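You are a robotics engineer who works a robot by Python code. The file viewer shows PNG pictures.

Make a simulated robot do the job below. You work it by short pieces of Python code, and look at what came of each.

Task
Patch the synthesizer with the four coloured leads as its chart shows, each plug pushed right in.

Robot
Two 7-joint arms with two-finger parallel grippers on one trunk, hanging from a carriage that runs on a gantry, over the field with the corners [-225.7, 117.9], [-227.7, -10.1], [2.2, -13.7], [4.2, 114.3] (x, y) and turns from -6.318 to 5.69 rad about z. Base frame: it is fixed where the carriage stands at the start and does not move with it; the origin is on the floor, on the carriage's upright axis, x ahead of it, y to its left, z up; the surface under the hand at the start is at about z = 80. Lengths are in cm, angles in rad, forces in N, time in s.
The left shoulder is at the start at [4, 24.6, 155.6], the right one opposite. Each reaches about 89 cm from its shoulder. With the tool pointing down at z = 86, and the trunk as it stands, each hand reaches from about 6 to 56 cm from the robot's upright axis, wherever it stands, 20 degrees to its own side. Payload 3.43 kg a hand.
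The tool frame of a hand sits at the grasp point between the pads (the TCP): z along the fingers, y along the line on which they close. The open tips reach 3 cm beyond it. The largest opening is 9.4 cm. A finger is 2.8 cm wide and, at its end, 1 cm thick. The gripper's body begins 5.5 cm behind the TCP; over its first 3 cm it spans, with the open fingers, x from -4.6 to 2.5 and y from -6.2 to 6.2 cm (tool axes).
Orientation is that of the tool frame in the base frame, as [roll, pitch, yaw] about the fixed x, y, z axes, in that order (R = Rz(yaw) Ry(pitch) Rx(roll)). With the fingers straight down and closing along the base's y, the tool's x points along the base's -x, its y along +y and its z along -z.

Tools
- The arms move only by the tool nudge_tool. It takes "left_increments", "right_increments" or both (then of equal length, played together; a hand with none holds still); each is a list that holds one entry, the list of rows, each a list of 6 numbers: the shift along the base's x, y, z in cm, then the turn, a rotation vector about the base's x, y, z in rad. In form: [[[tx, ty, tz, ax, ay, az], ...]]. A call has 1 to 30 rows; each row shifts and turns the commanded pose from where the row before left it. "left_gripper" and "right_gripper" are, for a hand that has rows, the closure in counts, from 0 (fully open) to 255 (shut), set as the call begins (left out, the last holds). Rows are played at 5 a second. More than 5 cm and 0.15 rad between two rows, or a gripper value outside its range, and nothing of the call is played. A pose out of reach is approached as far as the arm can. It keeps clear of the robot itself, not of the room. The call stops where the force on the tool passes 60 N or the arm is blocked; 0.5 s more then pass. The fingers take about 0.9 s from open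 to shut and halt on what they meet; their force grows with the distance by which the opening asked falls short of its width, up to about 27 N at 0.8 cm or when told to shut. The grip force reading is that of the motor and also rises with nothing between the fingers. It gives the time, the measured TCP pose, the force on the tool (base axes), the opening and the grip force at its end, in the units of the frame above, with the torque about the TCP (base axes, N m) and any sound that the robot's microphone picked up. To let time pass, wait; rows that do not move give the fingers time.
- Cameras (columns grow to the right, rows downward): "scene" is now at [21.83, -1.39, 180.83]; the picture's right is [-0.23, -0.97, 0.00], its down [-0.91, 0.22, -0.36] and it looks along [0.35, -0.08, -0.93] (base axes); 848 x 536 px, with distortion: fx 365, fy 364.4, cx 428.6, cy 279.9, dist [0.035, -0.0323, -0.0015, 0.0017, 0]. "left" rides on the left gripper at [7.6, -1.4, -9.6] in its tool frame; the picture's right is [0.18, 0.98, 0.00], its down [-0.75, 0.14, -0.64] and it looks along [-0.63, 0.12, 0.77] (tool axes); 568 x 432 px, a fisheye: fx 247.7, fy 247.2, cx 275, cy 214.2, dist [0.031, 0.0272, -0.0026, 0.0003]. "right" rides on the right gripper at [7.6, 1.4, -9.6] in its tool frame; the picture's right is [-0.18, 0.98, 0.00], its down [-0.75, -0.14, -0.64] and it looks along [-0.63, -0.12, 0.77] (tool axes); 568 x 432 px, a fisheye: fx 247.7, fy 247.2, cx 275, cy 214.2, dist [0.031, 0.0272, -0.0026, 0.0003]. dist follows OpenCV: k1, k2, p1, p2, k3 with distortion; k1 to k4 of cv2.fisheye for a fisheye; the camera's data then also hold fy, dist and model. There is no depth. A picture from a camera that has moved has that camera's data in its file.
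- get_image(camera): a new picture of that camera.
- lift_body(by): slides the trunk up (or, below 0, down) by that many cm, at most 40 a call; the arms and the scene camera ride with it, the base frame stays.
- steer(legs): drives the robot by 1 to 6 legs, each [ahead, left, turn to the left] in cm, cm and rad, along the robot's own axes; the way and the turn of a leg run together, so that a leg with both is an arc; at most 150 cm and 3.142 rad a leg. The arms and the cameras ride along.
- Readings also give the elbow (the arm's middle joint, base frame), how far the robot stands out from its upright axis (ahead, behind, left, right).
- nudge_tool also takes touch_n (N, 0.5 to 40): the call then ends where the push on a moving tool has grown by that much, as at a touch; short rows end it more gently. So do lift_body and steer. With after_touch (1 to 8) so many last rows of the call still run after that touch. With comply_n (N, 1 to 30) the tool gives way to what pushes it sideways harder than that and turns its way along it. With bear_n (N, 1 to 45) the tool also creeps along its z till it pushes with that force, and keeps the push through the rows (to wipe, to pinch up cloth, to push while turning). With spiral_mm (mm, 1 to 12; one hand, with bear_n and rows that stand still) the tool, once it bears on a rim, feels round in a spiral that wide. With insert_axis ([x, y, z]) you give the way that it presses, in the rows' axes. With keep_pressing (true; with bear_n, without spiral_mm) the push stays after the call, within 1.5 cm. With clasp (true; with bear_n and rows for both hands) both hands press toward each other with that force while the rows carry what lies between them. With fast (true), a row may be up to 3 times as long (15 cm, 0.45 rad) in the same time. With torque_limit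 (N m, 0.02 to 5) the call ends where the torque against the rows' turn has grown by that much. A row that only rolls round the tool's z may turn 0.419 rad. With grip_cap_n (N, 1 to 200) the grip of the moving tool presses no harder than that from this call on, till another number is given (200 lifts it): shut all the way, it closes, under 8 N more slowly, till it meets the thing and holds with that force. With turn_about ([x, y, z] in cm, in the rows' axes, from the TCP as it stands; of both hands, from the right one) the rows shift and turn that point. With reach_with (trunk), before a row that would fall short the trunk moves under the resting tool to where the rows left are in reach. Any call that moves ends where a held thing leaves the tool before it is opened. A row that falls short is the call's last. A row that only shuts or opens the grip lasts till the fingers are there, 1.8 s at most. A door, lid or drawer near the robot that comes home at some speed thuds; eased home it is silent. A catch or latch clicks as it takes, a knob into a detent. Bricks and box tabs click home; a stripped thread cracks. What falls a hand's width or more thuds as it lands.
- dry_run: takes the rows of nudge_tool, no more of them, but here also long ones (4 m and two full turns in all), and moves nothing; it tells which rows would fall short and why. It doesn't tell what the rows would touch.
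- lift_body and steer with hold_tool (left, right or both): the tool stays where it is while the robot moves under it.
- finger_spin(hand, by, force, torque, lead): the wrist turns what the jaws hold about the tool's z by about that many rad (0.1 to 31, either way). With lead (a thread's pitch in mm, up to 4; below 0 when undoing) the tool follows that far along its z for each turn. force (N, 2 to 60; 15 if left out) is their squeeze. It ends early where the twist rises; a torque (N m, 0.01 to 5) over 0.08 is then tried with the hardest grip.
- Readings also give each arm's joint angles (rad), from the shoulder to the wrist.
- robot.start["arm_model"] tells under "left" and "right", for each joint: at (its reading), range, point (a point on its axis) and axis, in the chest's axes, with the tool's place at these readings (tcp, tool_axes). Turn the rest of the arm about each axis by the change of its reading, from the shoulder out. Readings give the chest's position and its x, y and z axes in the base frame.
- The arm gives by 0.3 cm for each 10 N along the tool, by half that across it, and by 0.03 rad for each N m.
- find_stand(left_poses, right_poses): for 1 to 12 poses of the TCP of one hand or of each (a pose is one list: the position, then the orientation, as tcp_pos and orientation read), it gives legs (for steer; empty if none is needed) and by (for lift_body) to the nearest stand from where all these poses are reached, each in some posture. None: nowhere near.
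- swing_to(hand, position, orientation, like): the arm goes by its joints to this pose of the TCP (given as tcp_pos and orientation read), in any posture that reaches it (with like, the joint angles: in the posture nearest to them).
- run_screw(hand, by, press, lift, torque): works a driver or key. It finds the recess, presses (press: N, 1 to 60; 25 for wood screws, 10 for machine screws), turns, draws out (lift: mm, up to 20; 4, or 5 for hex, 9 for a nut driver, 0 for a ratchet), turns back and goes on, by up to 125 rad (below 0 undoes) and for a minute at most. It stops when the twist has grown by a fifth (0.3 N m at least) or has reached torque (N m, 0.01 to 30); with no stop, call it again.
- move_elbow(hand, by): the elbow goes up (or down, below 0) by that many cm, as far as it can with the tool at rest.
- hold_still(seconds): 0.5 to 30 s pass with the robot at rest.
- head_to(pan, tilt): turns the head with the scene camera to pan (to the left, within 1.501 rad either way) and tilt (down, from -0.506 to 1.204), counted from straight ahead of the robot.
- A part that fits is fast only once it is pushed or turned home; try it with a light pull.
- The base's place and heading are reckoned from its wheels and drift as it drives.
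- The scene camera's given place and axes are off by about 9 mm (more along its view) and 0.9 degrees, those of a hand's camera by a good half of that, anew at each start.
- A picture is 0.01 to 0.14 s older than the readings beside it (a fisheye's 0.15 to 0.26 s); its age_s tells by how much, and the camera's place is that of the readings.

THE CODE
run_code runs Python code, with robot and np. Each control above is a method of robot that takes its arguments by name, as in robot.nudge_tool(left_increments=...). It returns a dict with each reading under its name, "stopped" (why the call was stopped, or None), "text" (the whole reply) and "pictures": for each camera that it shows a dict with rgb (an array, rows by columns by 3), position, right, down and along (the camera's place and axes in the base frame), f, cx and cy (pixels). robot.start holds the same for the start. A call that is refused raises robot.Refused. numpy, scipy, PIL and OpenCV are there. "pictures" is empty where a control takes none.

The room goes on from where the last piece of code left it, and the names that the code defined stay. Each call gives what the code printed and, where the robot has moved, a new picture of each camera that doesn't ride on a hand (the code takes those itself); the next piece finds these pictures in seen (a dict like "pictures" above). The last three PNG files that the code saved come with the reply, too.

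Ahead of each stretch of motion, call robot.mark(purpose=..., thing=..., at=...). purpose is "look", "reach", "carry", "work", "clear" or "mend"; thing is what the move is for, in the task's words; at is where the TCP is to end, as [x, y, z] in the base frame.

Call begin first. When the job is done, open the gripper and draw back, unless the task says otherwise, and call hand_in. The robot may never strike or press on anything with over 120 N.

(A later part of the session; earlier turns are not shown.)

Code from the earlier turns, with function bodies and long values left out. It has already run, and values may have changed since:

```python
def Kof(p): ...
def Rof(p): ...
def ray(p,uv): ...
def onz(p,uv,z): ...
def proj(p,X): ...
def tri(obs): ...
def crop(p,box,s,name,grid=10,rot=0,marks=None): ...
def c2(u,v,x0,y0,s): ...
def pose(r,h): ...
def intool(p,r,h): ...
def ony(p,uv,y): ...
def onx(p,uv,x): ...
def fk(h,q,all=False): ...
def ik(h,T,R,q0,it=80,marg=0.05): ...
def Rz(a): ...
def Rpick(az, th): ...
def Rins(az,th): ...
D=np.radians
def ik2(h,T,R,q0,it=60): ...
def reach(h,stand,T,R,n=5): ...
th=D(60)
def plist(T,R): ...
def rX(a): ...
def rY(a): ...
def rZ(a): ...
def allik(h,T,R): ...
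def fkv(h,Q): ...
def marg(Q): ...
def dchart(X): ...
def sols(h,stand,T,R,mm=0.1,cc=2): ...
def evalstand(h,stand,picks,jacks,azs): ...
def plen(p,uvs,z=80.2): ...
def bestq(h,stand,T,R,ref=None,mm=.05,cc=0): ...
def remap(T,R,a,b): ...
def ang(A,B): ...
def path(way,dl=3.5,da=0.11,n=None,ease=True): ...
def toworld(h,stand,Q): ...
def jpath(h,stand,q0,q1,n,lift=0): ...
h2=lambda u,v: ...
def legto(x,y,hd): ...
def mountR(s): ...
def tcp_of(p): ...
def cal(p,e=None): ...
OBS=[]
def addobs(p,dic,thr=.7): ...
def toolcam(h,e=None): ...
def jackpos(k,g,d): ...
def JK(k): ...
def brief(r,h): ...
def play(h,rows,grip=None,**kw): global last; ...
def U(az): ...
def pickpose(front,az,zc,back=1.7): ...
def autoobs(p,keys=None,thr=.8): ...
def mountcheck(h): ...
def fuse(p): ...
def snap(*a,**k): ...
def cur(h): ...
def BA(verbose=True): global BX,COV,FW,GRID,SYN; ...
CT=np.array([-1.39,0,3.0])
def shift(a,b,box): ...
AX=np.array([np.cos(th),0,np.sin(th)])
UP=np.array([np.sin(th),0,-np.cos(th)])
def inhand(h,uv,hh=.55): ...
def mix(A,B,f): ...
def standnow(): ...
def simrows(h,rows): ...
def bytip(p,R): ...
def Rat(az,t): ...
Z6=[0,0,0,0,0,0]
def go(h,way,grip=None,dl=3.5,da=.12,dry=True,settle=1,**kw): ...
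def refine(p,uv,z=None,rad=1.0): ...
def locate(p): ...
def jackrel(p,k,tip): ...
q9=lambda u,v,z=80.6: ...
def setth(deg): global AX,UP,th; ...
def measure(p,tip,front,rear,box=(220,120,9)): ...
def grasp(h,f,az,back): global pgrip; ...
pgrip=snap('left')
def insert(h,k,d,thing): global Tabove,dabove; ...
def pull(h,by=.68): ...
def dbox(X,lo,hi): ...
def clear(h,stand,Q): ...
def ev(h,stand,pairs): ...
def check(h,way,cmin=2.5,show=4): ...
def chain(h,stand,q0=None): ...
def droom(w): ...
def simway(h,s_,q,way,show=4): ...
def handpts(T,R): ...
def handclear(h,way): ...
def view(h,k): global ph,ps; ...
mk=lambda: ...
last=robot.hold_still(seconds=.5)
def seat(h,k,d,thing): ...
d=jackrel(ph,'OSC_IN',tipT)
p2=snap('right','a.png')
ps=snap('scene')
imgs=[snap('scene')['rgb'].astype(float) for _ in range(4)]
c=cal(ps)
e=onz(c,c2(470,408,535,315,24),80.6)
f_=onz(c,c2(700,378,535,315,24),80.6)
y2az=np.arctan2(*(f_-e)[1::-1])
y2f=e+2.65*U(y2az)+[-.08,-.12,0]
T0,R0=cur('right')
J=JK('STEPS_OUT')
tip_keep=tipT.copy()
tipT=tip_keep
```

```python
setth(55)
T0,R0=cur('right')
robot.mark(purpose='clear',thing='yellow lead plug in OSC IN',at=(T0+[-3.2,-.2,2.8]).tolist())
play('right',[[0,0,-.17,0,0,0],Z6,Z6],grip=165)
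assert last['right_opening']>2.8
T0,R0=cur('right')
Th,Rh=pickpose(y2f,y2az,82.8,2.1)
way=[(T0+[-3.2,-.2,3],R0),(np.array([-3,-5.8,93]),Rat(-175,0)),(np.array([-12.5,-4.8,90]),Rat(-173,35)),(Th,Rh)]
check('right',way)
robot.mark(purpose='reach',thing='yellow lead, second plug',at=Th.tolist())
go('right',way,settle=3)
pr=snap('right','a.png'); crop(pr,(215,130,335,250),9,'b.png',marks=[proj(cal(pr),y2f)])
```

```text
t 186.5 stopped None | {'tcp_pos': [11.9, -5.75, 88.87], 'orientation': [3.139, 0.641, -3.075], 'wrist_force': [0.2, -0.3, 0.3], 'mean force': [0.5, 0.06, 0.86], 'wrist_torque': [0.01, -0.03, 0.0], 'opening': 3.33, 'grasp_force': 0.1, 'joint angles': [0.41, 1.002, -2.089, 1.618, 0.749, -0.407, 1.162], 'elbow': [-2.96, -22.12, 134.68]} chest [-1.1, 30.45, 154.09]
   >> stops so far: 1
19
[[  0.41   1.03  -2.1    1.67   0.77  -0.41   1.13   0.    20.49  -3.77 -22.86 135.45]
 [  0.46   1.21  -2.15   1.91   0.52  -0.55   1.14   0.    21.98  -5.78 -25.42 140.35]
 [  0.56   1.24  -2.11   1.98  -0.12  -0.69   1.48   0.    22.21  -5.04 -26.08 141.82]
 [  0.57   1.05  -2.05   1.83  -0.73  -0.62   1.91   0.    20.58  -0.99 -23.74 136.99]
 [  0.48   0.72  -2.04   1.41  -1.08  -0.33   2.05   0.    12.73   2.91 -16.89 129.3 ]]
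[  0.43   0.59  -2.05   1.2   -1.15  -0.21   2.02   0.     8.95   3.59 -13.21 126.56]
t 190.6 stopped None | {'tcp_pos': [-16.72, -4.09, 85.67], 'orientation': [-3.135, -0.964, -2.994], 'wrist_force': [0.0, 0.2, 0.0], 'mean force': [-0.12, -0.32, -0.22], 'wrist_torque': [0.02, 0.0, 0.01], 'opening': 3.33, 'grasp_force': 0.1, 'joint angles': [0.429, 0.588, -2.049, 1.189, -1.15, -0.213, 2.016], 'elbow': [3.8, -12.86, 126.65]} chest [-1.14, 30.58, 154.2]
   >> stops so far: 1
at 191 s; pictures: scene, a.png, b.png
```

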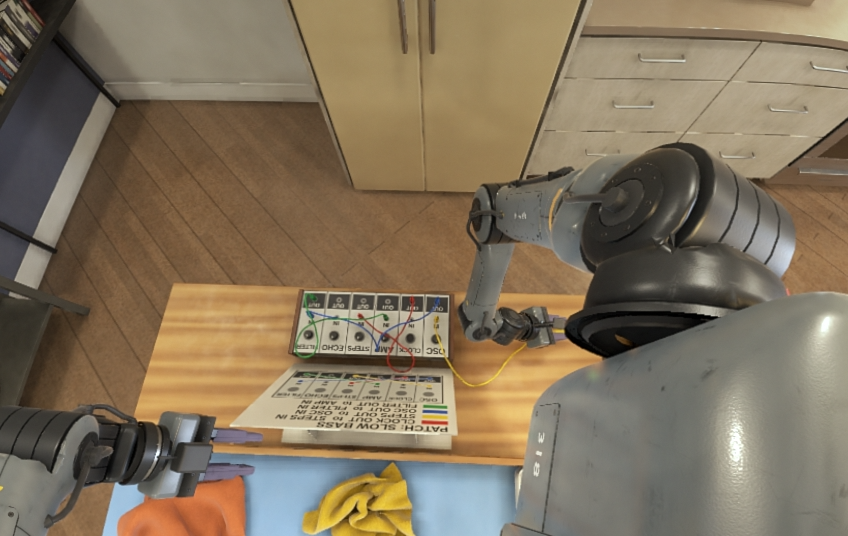

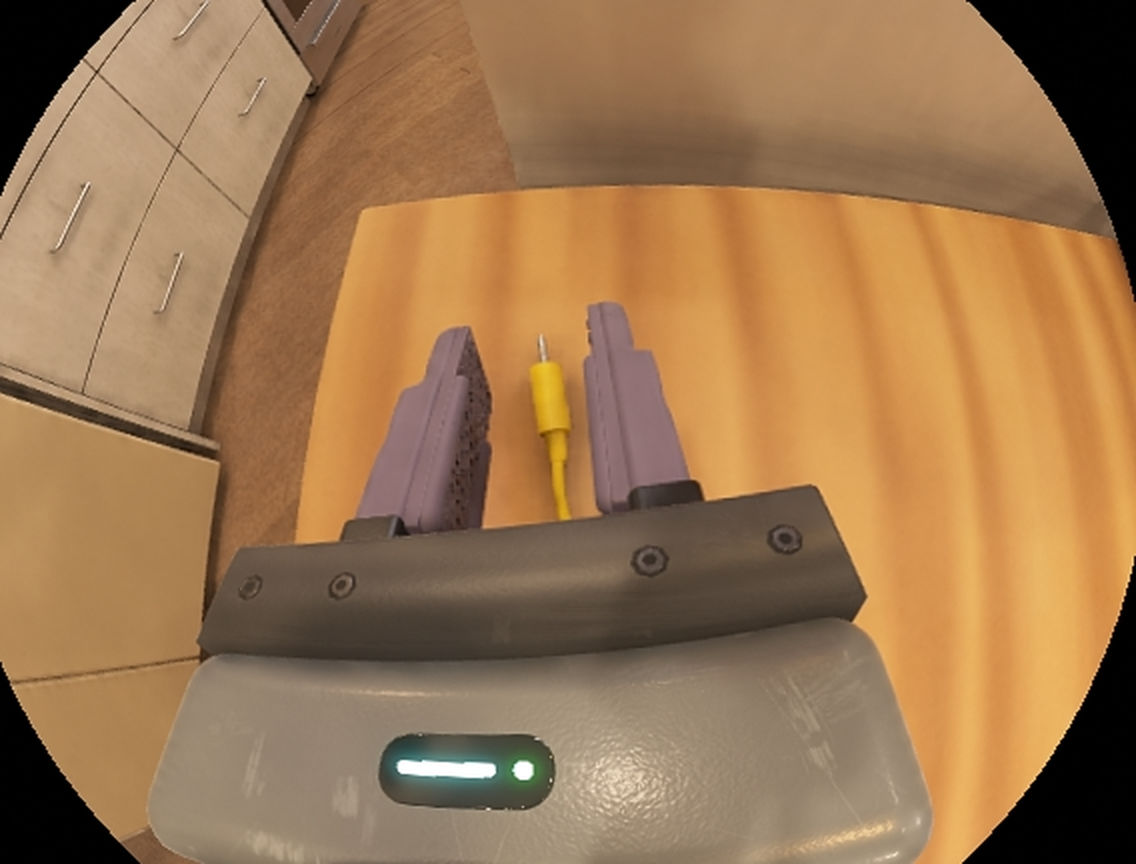

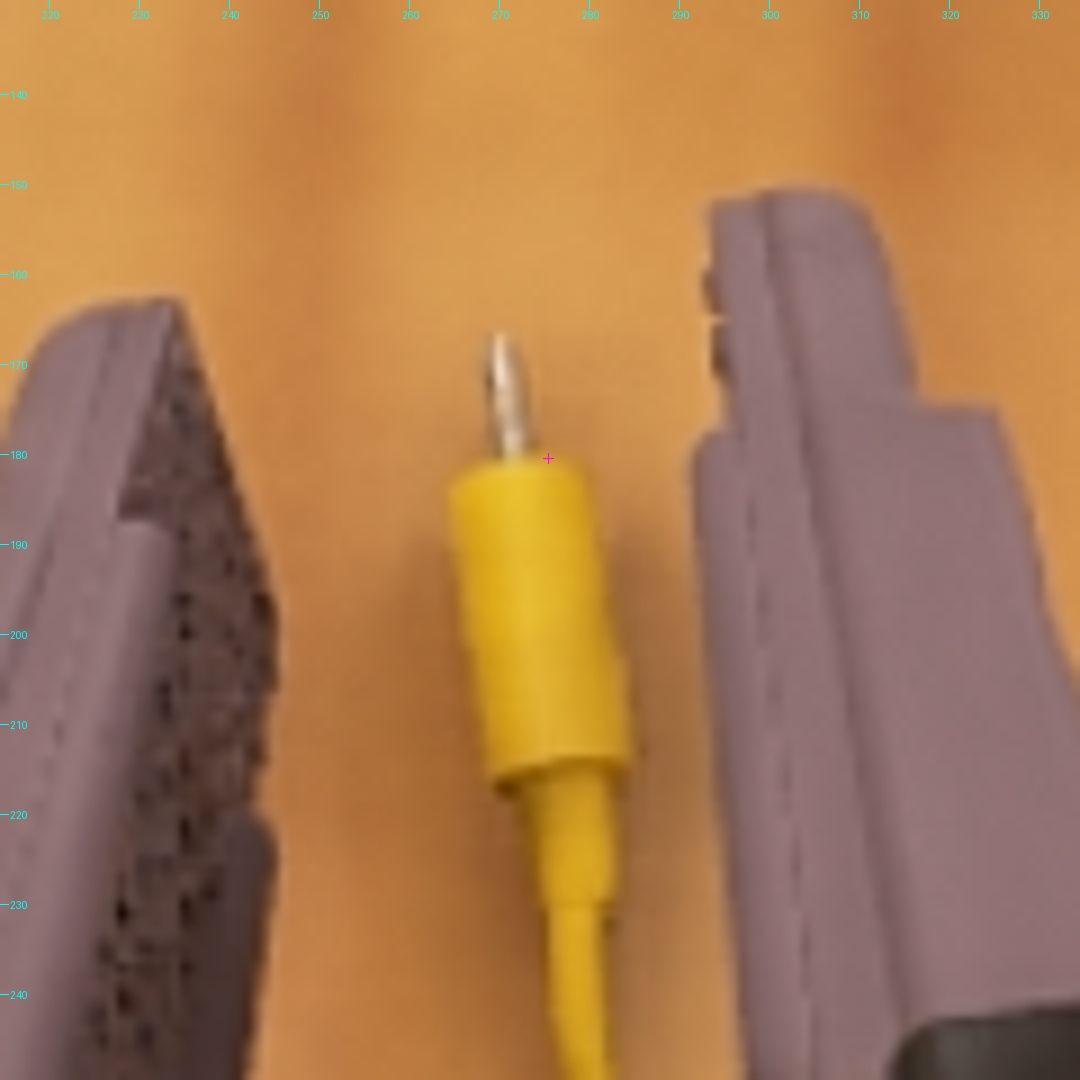

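```python
print(measure(pr,(500,333),(515,476),(561,776),(215,130,9)))
last=robot.hold_still(seconds=.5); brief(last,'right')
pr=snap('right'); crop(pr,(215,130,335,250),9,'b.png',marks=[proj(cal(pr),y2f)])
```

```text
front [-20.195  -4.884  80.61 ] az -169.9 barrel 2.65 pin 1.35
(array([-20.195,  -4.884,  80.61 ]), np.float64(-2.9655980193792613))
t 191.1 stopped None | {'tcp_pos': [-16.69, -4.11, 85.66], 'orientation': [-3.135, -0.964, -2.994], 'wrist_force': [0.9, -0.3, -0.2], 'mean force': [0.21, -0.09, 0.08], 'wrist_torque': [-0.04, -0.03, 0.02], 'opening': 3.33, 'grasp_force': 0.0, 'joint angles': [0.429, 0.59, -2.049, 1.19, -1.15, -0.215, 2.016], 'elbow': [3.8, -12.86, 126.65]} chest [-1.14, 30.58, 154.2]
   >> stops so far: 1
at 191 s; pictures: scene, b.png
```

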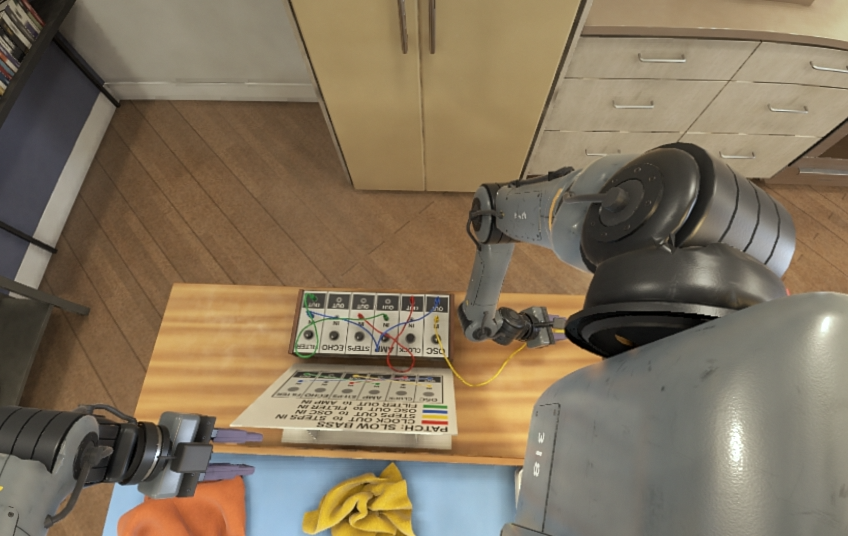

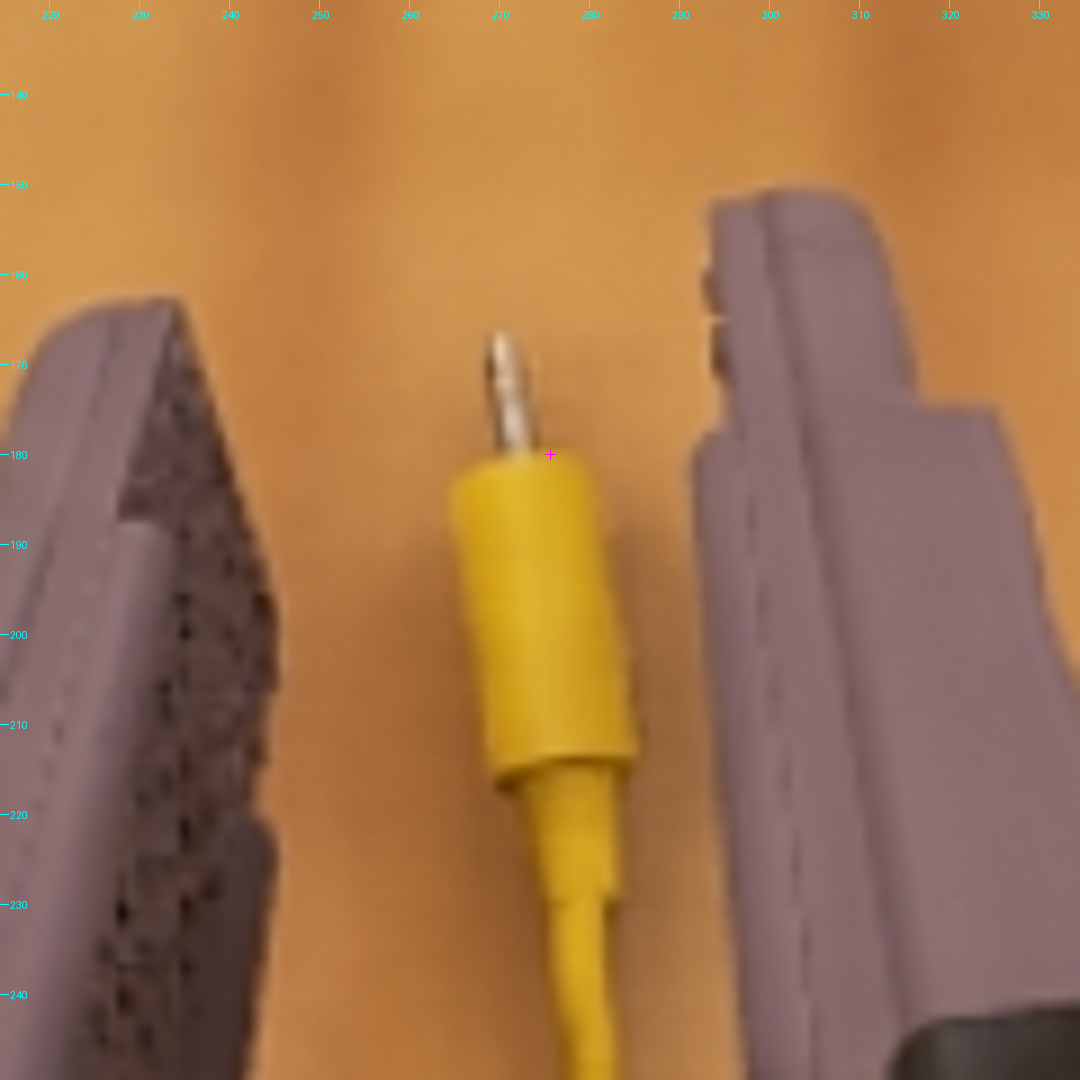

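```python
f,az=measure(pr,(502,331),(517,473),(564,772),(215,130,9))
Tg,Rg=pickpose(f,az,80,2.1)
check('right',[(Tg,Rg)])
robot.mark(purpose='reach',thing='yellow lead, second plug',at=Tg.tolist())
grasp('right',f,az,2.1); crop(pgrip,(210,110,330,230),9,'b.png')
```

```text
front [-20.187  -4.887  80.61 ] az -169.8 barrel 2.64 pin 1.34
1
[[  0.39   0.5   -2.07   1.01  -1.12  -0.17   1.93   0.     6.53   3.68 -10.12 124.9 ]]
[  0.39   0.5   -2.07   1.01  -1.12  -0.17   1.93   0.     6.53   3.68 -10.12 124.9 ]
t 193.9 stopped stopped in row 11 (right hand): the force on the tool changed by as much as was asked; the commanded pose now lies on the row's line, as far along as the tool got | {'tcp_pos': [-16.15, -4.13, 82.84], 'orientation': [3.137, -0.959, -2.965], 'wrist_force': [-0.3, 0.1, 0.6], 'wrist_torque': [0.0, -0.04, -0.03], 'opening': 3.33, 'grasp_force': 0.1, 'joint angles': [0.393, 0.496, -2.058, 1.009, -1.121, -0.171, 1.93], 'elbow': [3.75, -10.13, 124.9]} chest [-1.14, 30.58, 154.2]
   >> stops so far: 1
   >> stopped in row 11 (right hand): the force on the tool changed by as much as was asked; the commanded pose now lies on the row's line, as far along as the tool got
corner [-17.771  -4.494  80.074]
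t 194.8 stopped None | {'tcp_pos': [-16.22, -4.05, 82.83], 'orientation': [3.138, -0.959, -2.965], 'wrist_force': [-0.5, -0.3, 1.1], 'mean force': [0.1, 0.06, 0.18], 'wrist_torque': [-0.02, 0.01, -0.02], 'opening': 1.01, 'grasp_force': 26.7, 'joint angles': [0.393, 0.497, -2.058, 1.009, -1.121, -0.173, 1.93], 'elbow': [3.75, -10.13, 124.9]} chest [-1.14, 30.58, 154.2]
   >> stops so far: 1
corner [-17.899  -4.435  80.047] tilt 54.967805374584415
at 195 s; pictures: scene, b.png
```

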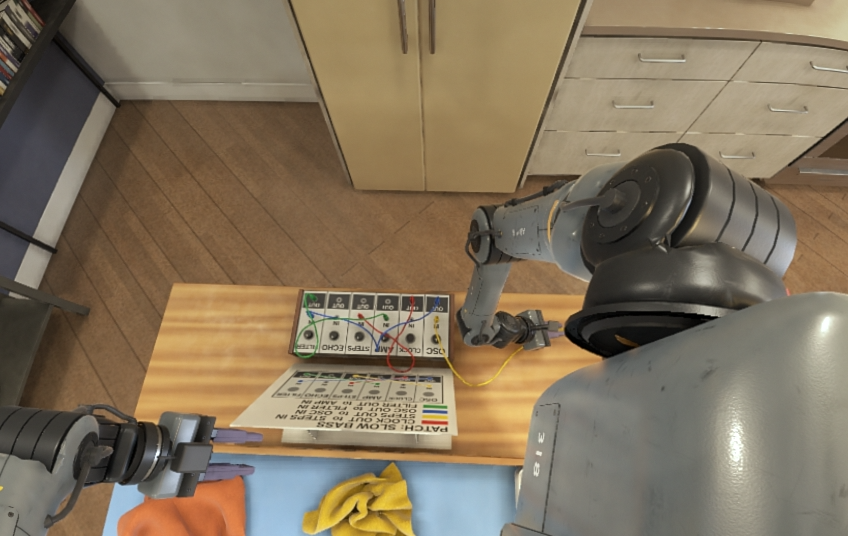

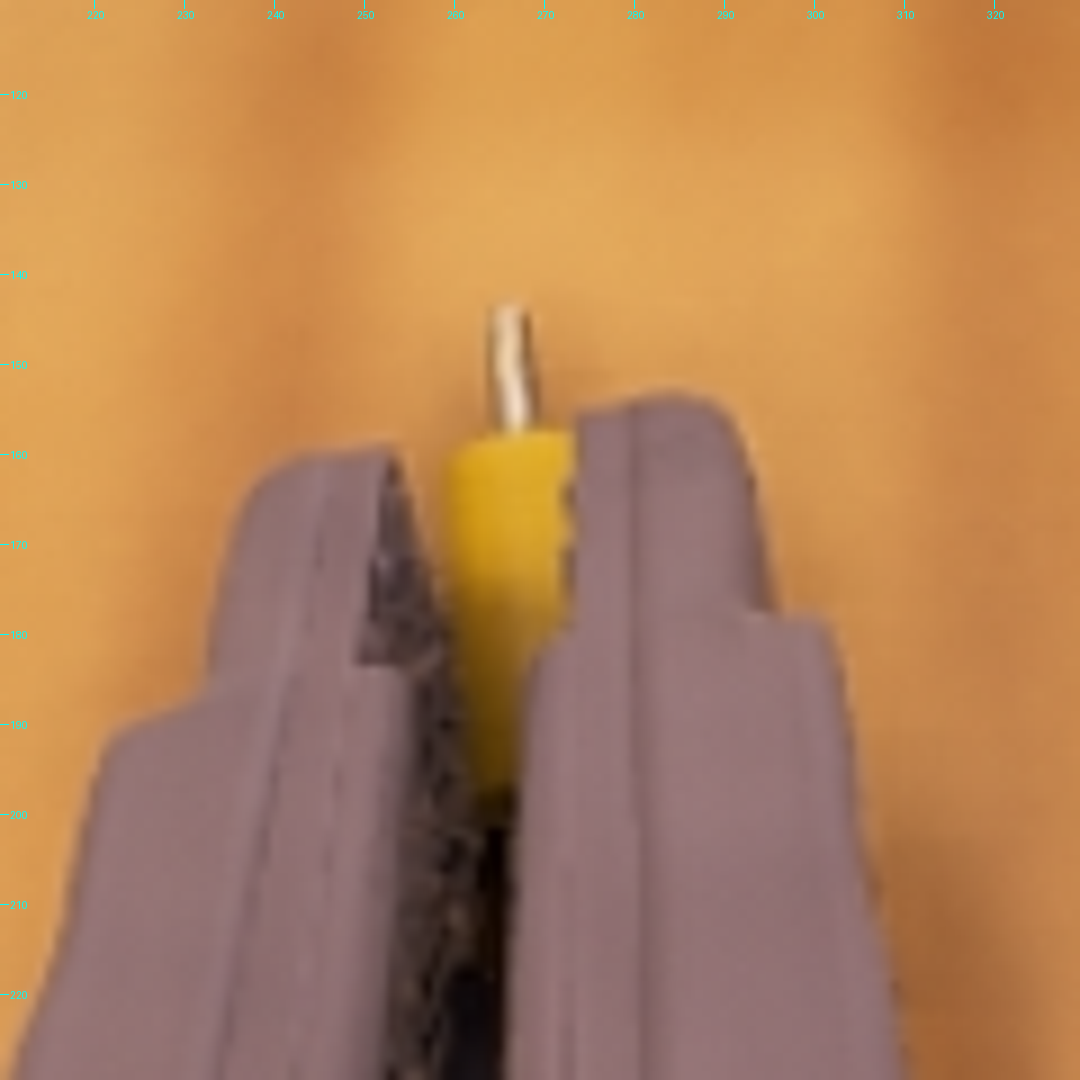

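```python
tipT=inhand('right',c2(509,303,210,110,9),.54); print(tipT,(tipT-CT)@AX)
assert 3.1<(tipT-CT)@AX<3.8
Tg,Rg=cur('right'); J=JK('STEPS_OUT'); a=-122
w2=[(Tg+[0.8,0,4],Rg),bytip([-9,-8,91],Rat(-170*.7+a*.3,22)),bytip([9,-13,98.5],Rat(-170*.35+a*.65,-8)),bytip([26,-13.5,97.5],Rat(a-5,55-83)),bytip(J+[-.2,-.2,4.5],Rins(D(a),th)),bytip(J+[0,0,1.0],Rins(D(a),th))]
check('right',w2); print(handclear('right',w2).min(0))
robot.mark(purpose='carry',thing='yellow lead plug to STEPS OUT',at=w2[-1][0].tolist())
go('right',w2,settle=3); view('right','STEPS_OUT')
```

```text
[1.099 0.014 5.614] 3.5688336597378343
25
[[  0.42   0.54  -2.05   1.1   -1.14  -0.2    1.96   0.     7.61   3.82 -11.55 125.75]
 [  0.59   0.85  -2.06   1.7   -1.09  -0.53   2.03   0.    17.39   3.01 -20.17 133.04]
 [  0.75   1.16  -2.1    2.04  -0.8   -0.77   1.64   0.    21.65  -1.14 -25.77 141.51]
 [  0.95   1.53  -2.03   2.19  -0.58  -0.54   1.03   0.    23.49  -8.89 -27.63 150.64]
 [  1.04   1.47  -1.94   1.97  -0.5   -0.14   0.8    0.    23.31  -6.42 -27.88 149.96]
 [  1.04   1.18  -1.9    1.57  -0.4    0.22   0.71   0.    21.74   1.96 -26.74 145.43]
 [  0.87   0.87  -1.9    1.13  -0.23   0.43   0.68   0.    18.74   8.19 -21.94 138.02]]
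[  0.87   0.87  -1.9    1.13  -0.23   0.43   0.68   0.    18.74   8.19 -21.94 138.02]
[5.321 8.305]
t 200.3 stopped None | {'tcp_pos': [32.71, -12.42, 91.74], 'orientation': [-3.139, 0.615, -2.124], 'wrist_force': [-0.6, 0.0, 0.3], 'mean force': [-0.08, -0.04, -0.33], 'wrist_torque': [0.01, -0.01, 0.01], 'opening': 1.01, 'grasp_force': 27.3, 'joint angles': [0.857, 0.876, -1.876, 1.129, -0.239, 0.426, 0.665], 'elbow': [8.15, -21.86, 137.86]} chest [-1.13, 30.45, 154.28]
   >> stops so far: 1
by readings [ 0.206 -0.242 -1.03 ]
at 200 s; pictures: scene, a.png, b.png, c.png
```

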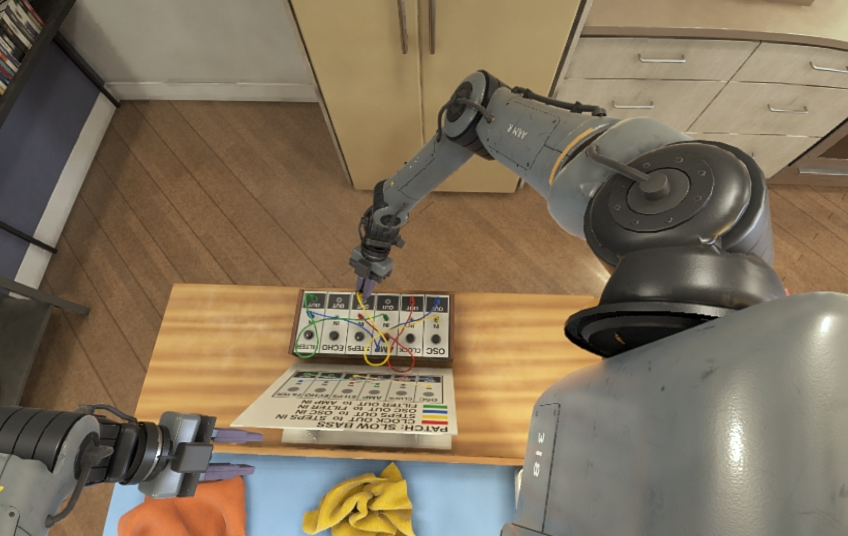

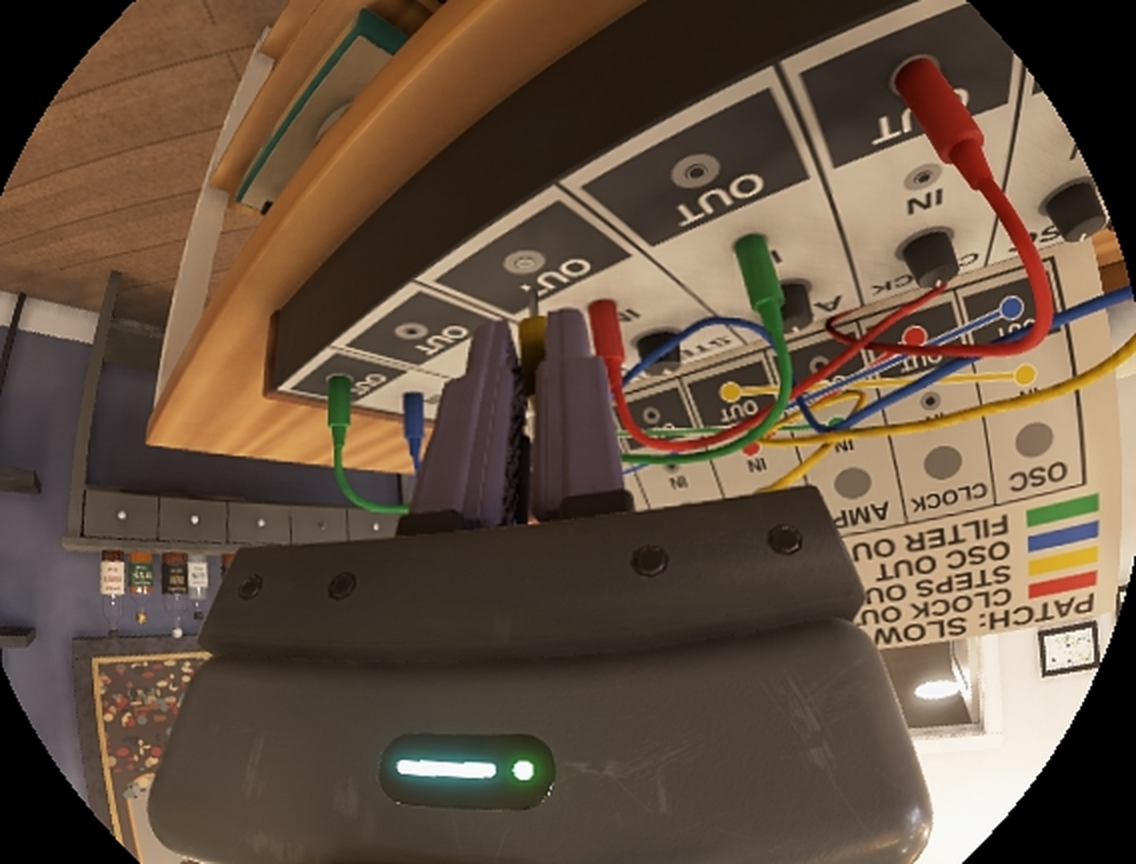

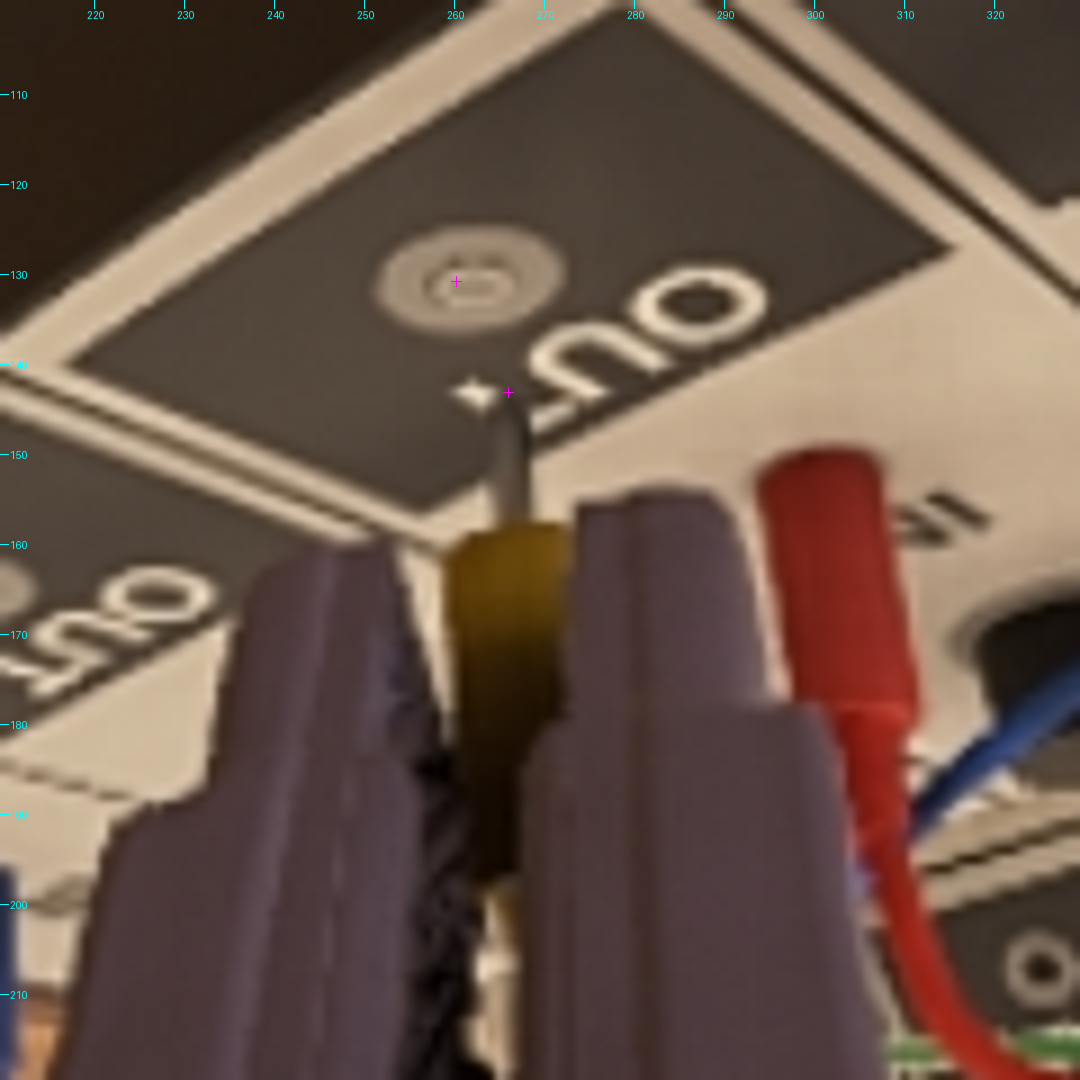

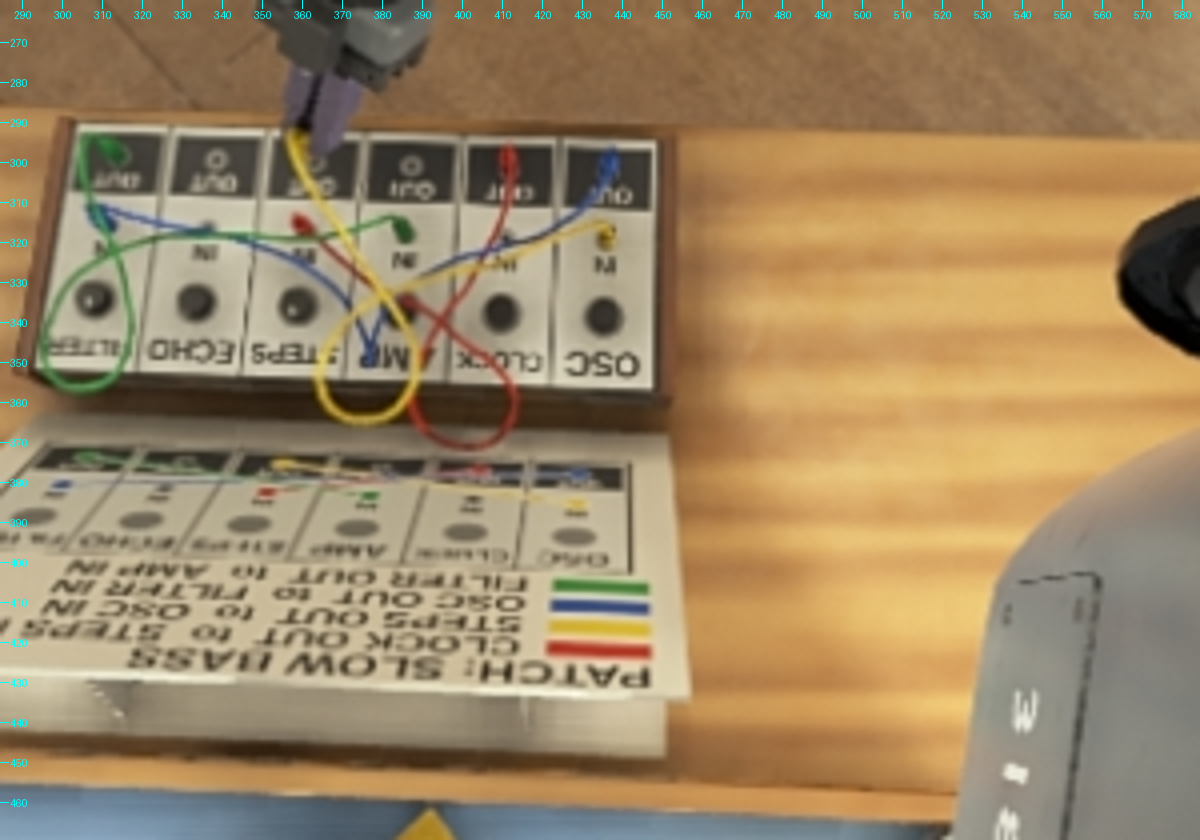

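```python
ph=snap('right'); crop(ph,(240,118,290,168),20,'b.png',grid=5,marks=[c2(470,279,210,100,9),proj(toolcam('right'),tipT)])
autoobs(ph,['AMP_OUT','ECHO_OUT','CLOCK_IN'])
print(refine(ph,np.array(c2(470,279,210,100,9))),c2(470,279,210,100,9))
OBS.append((ph,'STEPS_OUT',np.array(c2(470,279,210,100,9))))
d=jackrel(ph,'STEPS_OUT',tipT); print(d)
```

```text
82 AMP_OUT [347.2  85.3] [1.4 0.3] 0.96  | 82 ECHO_OUT [205.2 165.2] [ 1.2 -0.1] 0.97  | 82 CLOCK_IN [460.7  88.2] [0.8 0.5] 0.8  | 
(array([261.68 , 130.838]), np.float64(0.9712460507361335)) (261.72222222222223, 130.5)
locate [-0.052  0.09  -0.016 -0.     0.    -0.001] rms 0.1 4
[ 0.153 -0.151 -1.046]
at 200 s; pictures: b.png
```

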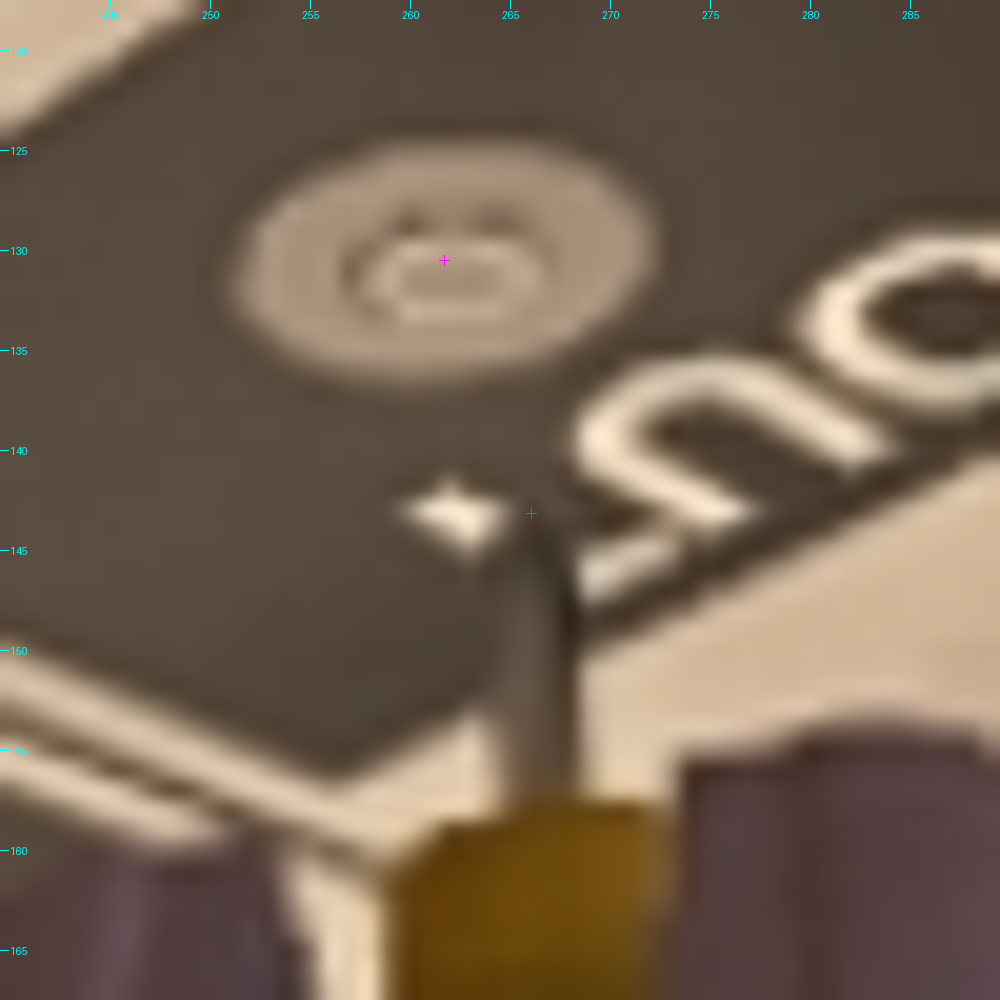

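```python
seat('right','STEPS_OUT',d,'yellow lead plug into STEPS OUT')
p2=snap('right','a.png'); crop(p2,(210,100,330,220),9,'b.png')
```

```text
t 202.8 stopped stopped in row 10 (right hand): the force on the tool changed by as much as was asked; the commanded pose now lies on the row's line, as far along as the tool got | {'tcp_pos': [33.14, -12.83, 90.49], 'orientation': [3.132, 0.623, -2.124], 'wrist_force': [-0.4, -0.9, -0.3], 'wrist_torque': [0.01, -0.01, 0.01], 'opening': 1.02, 'grasp_force': 27.1, 'joint angles': [0.833, 0.827, -1.869, 1.037, -0.237, 0.478, 0.658], 'elbow': [8.64, -20.77, 136.7]} chest [-1.13, 30.45, 154.27]
   >> stops so far: 1
   >> stopped in row 10 (right hand): the force on the tool changed by as much as was asked; the commanded pose now lies on the row's line, as far along as the tool got
depth [-0.272  0.164  0.251]
at 203 s; pictures: scene, a.png, b.png
```

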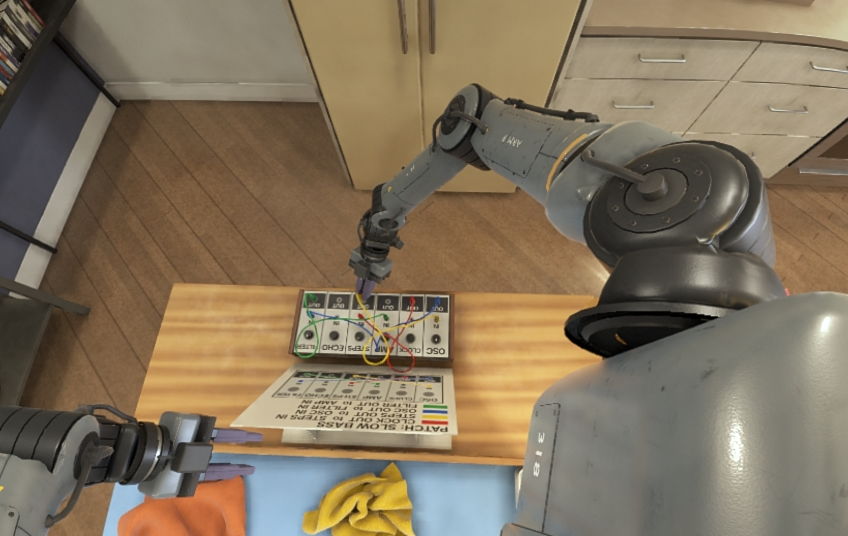

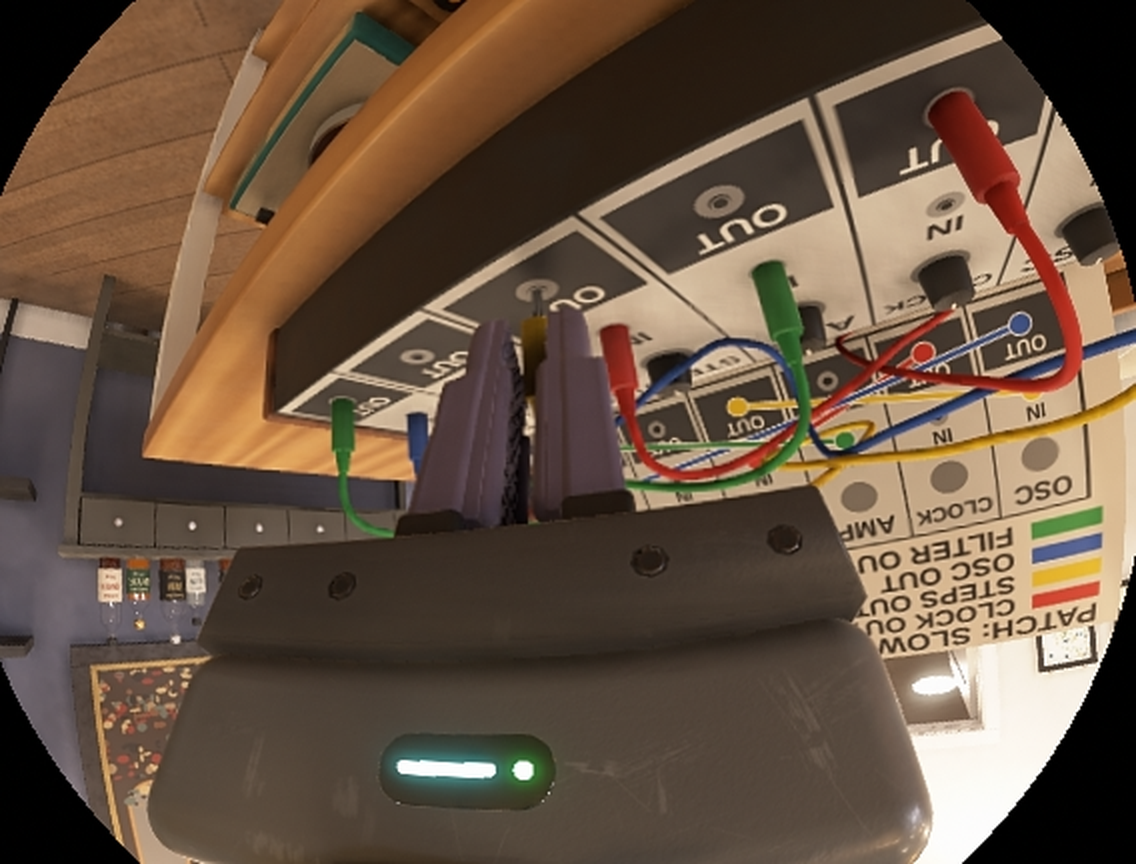

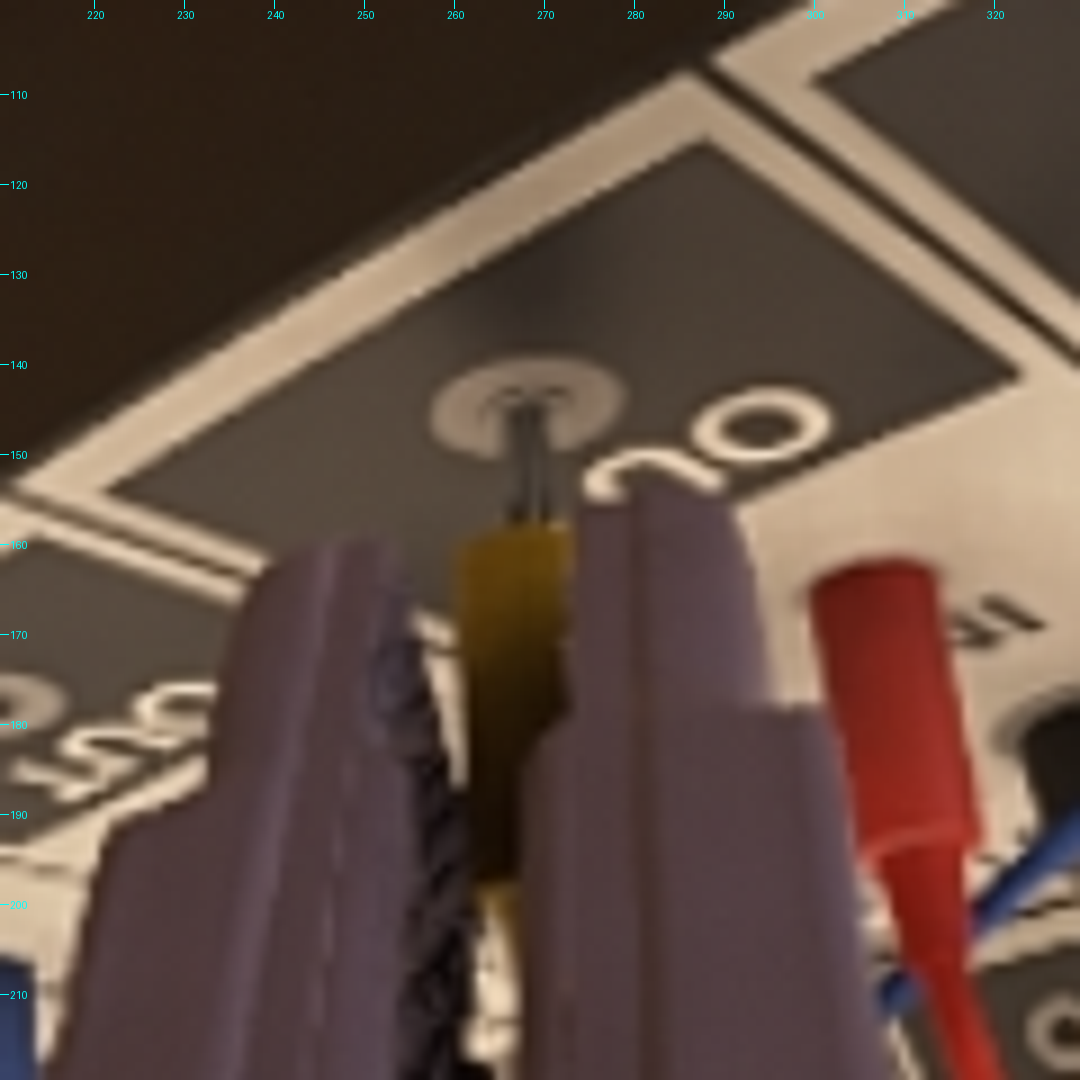

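```python
ph2=snap('right'); 
im=np.mean([snap('right')['rgb'].astype(float) for _ in range(4)],0); im=(255*(im/255)**.6).astype(np.uint8)
crop(im,(240,130,295,210),14,'b.png',grid=5,marks=[proj(toolcam('right'),tipT-k*AX) for k in (0,1.4,4.05)])
im0=(255*(ph['rgb']/255)**.6).astype(np.uint8)
crop(im0,(240,130,295,210),14,'a.png',grid=5,marks=[proj(toolcam('right'),tipT-k*AX) for k in (0,1.4,4.05)])
autoobs(ph2,['AMP_OUT','ECHO_OUT','CLOCK_IN'],.7)
OBS.append((ph2,'STEPS_OUT',np.array(c2(527,408,210,100,9))))
d2=jackrel(ph2,'STEPS_OUT',tipT); T,R=cur('right'); print(d2,'in tool y',d2@R[:,1],'along u',d2@U(D(-122)),'by readings',J-(T+R@tipT)); print('plug axis',R@AX)
```

```text
84 AMP_OUT [359.2 100.5] [-0.5 -0.5] 0.95  | 84 ECHO_OUT [208.2 178. ] [-0.6 -0.2] 0.95  | 84 CLOCK_IN [472.2 102. ] [ 0.  -0.5] 0.94  | 
locate [ 0.001 -0.056 -0.007 -0.     0.    -0.   ] rms 0.05 4
[-0.182 -0.045  0.244] in tool y 0.13334086844654872 along u 0.13478384859998332 by readings [-0.182  0.011  0.252]
plug axis [ 0.     0.014 -1.   ]
at 203 s; pictures: b.png, a.png
```

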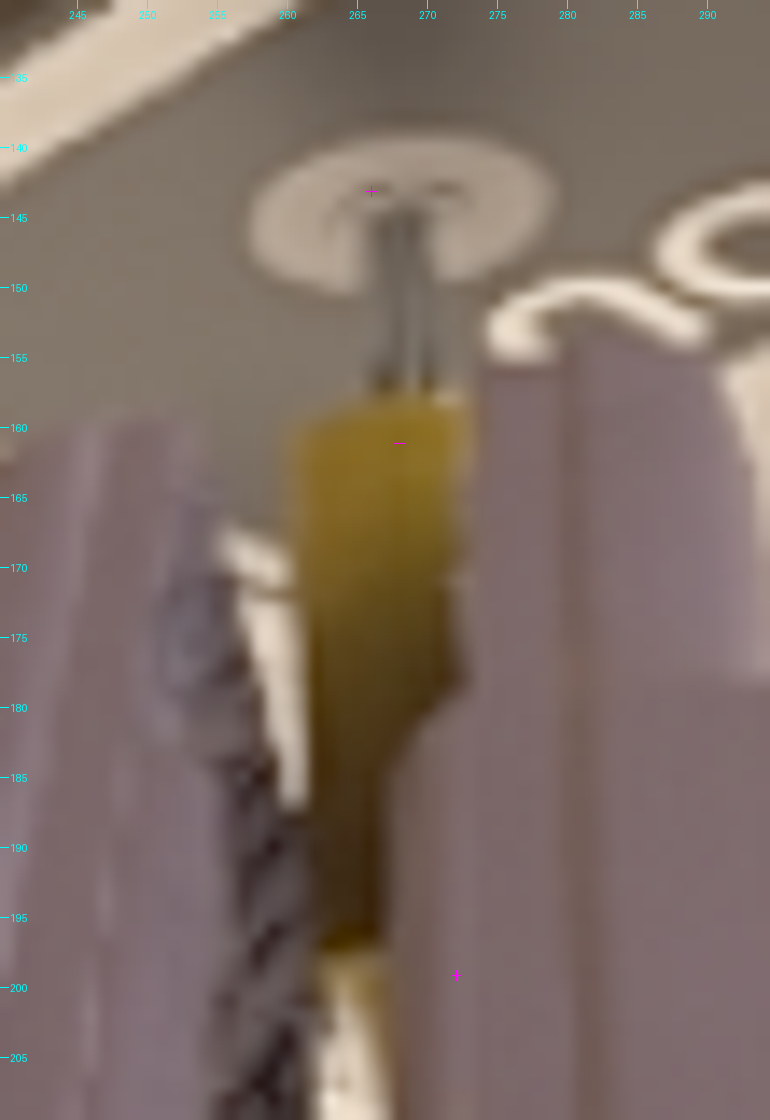

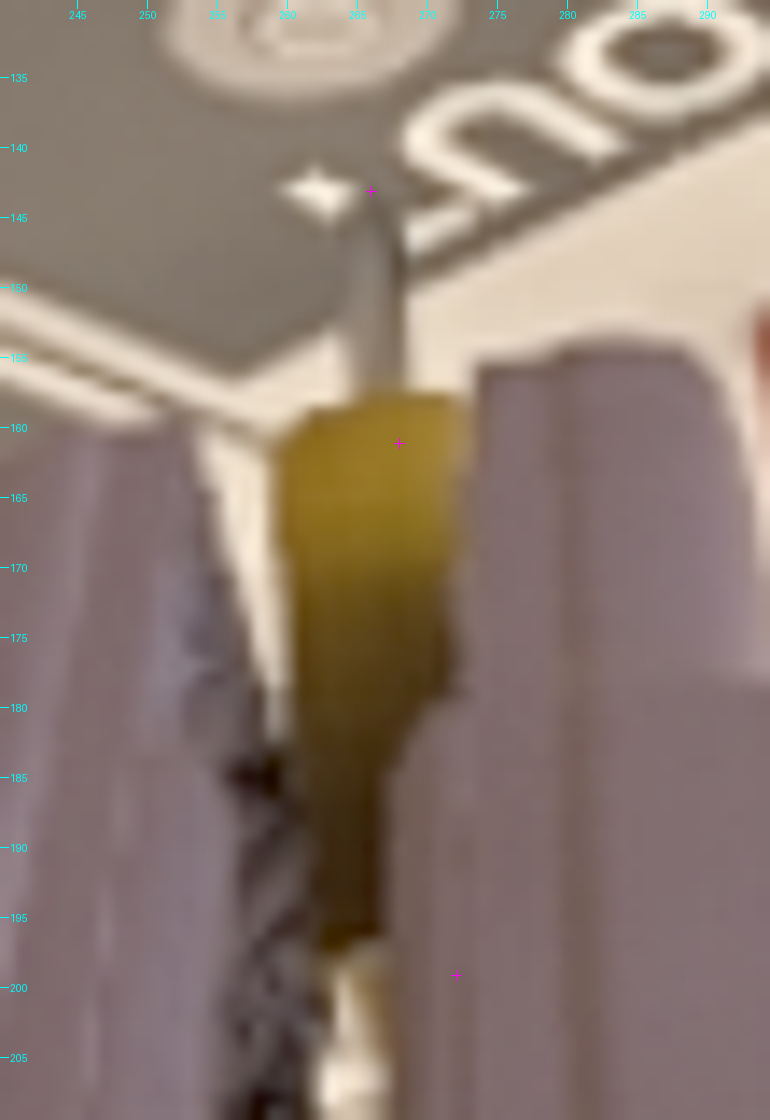

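```python
T,R=cur('right')
robot.mark(purpose='work',thing='yellow lead plug into STEPS OUT',at=(T+[-.18,-.03,-1.27]).tolist())
play('right',[[-.18,-.02,.03,0,0,0],Z6,Z6])
ph3=snap('right')
im=np.mean([snap('right')['rgb'].astype(float) for _ in range(4)],0); im=(255*(im/255)**.6).astype(np.uint8)
crop(im,(240,130,295,210),14,'b.png',grid=5,marks=[proj(toolcam('right'),tipT-k*AX) for k in (0,1.4,4.05)])
autoobs(ph3,['AMP_OUT','ECHO_OUT','CLOCK_IN'],.7)
d3=jackrel(ph3,'STEPS_OUT',tipT); T,R=cur('right'); print(d3,'in tool y',d3@R[:,1],'along u',d3@U(D(-122)),'by readings',J-(T+R@tipT)); print('plug axis',R@AX)
```

```text
t 203.4 stopped None | {'tcp_pos': [32.88, -12.78, 90.5], 'orientation': [3.141, 0.616, -2.128], 'wrist_force': [0.2, 0.2, 0.2], 'mean force': [0.12, -0.36, -0.15], 'wrist_torque': [0.05, -0.02, 0.02], 'opening': 1.02, 'grasp_force': 27.0, 'joint angles': [0.831, 0.838, -1.866, 1.058, -0.234, 0.456, 0.661], 'elbow': [8.57, -20.98, 136.79]} chest [-1.13, 30.45, 154.28]
   >> stops so far: 1
89 AMP_OUT [357.9 101.3] [ 2.2 -0.6] 0.95  | 89 ECHO_OUT [209.  178.5] [ 1.1 -0.3] 0.94  | 89 CLOCK_IN [471.8 102.3] [ 1.9 -0.4] 0.76  | 
locate [-0.126  0.017  0.016  0.    -0.     0.   ] rms 0.02 3
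[-0.092  0.042  0.228] in tool y 0.10020527522059905 along u 0.013404822936092851 by readings [0.036 0.023 0.211]
plug axis [ 0.002  0.006 -1.   ]
at 203 s; pictures: scene, b.png
```

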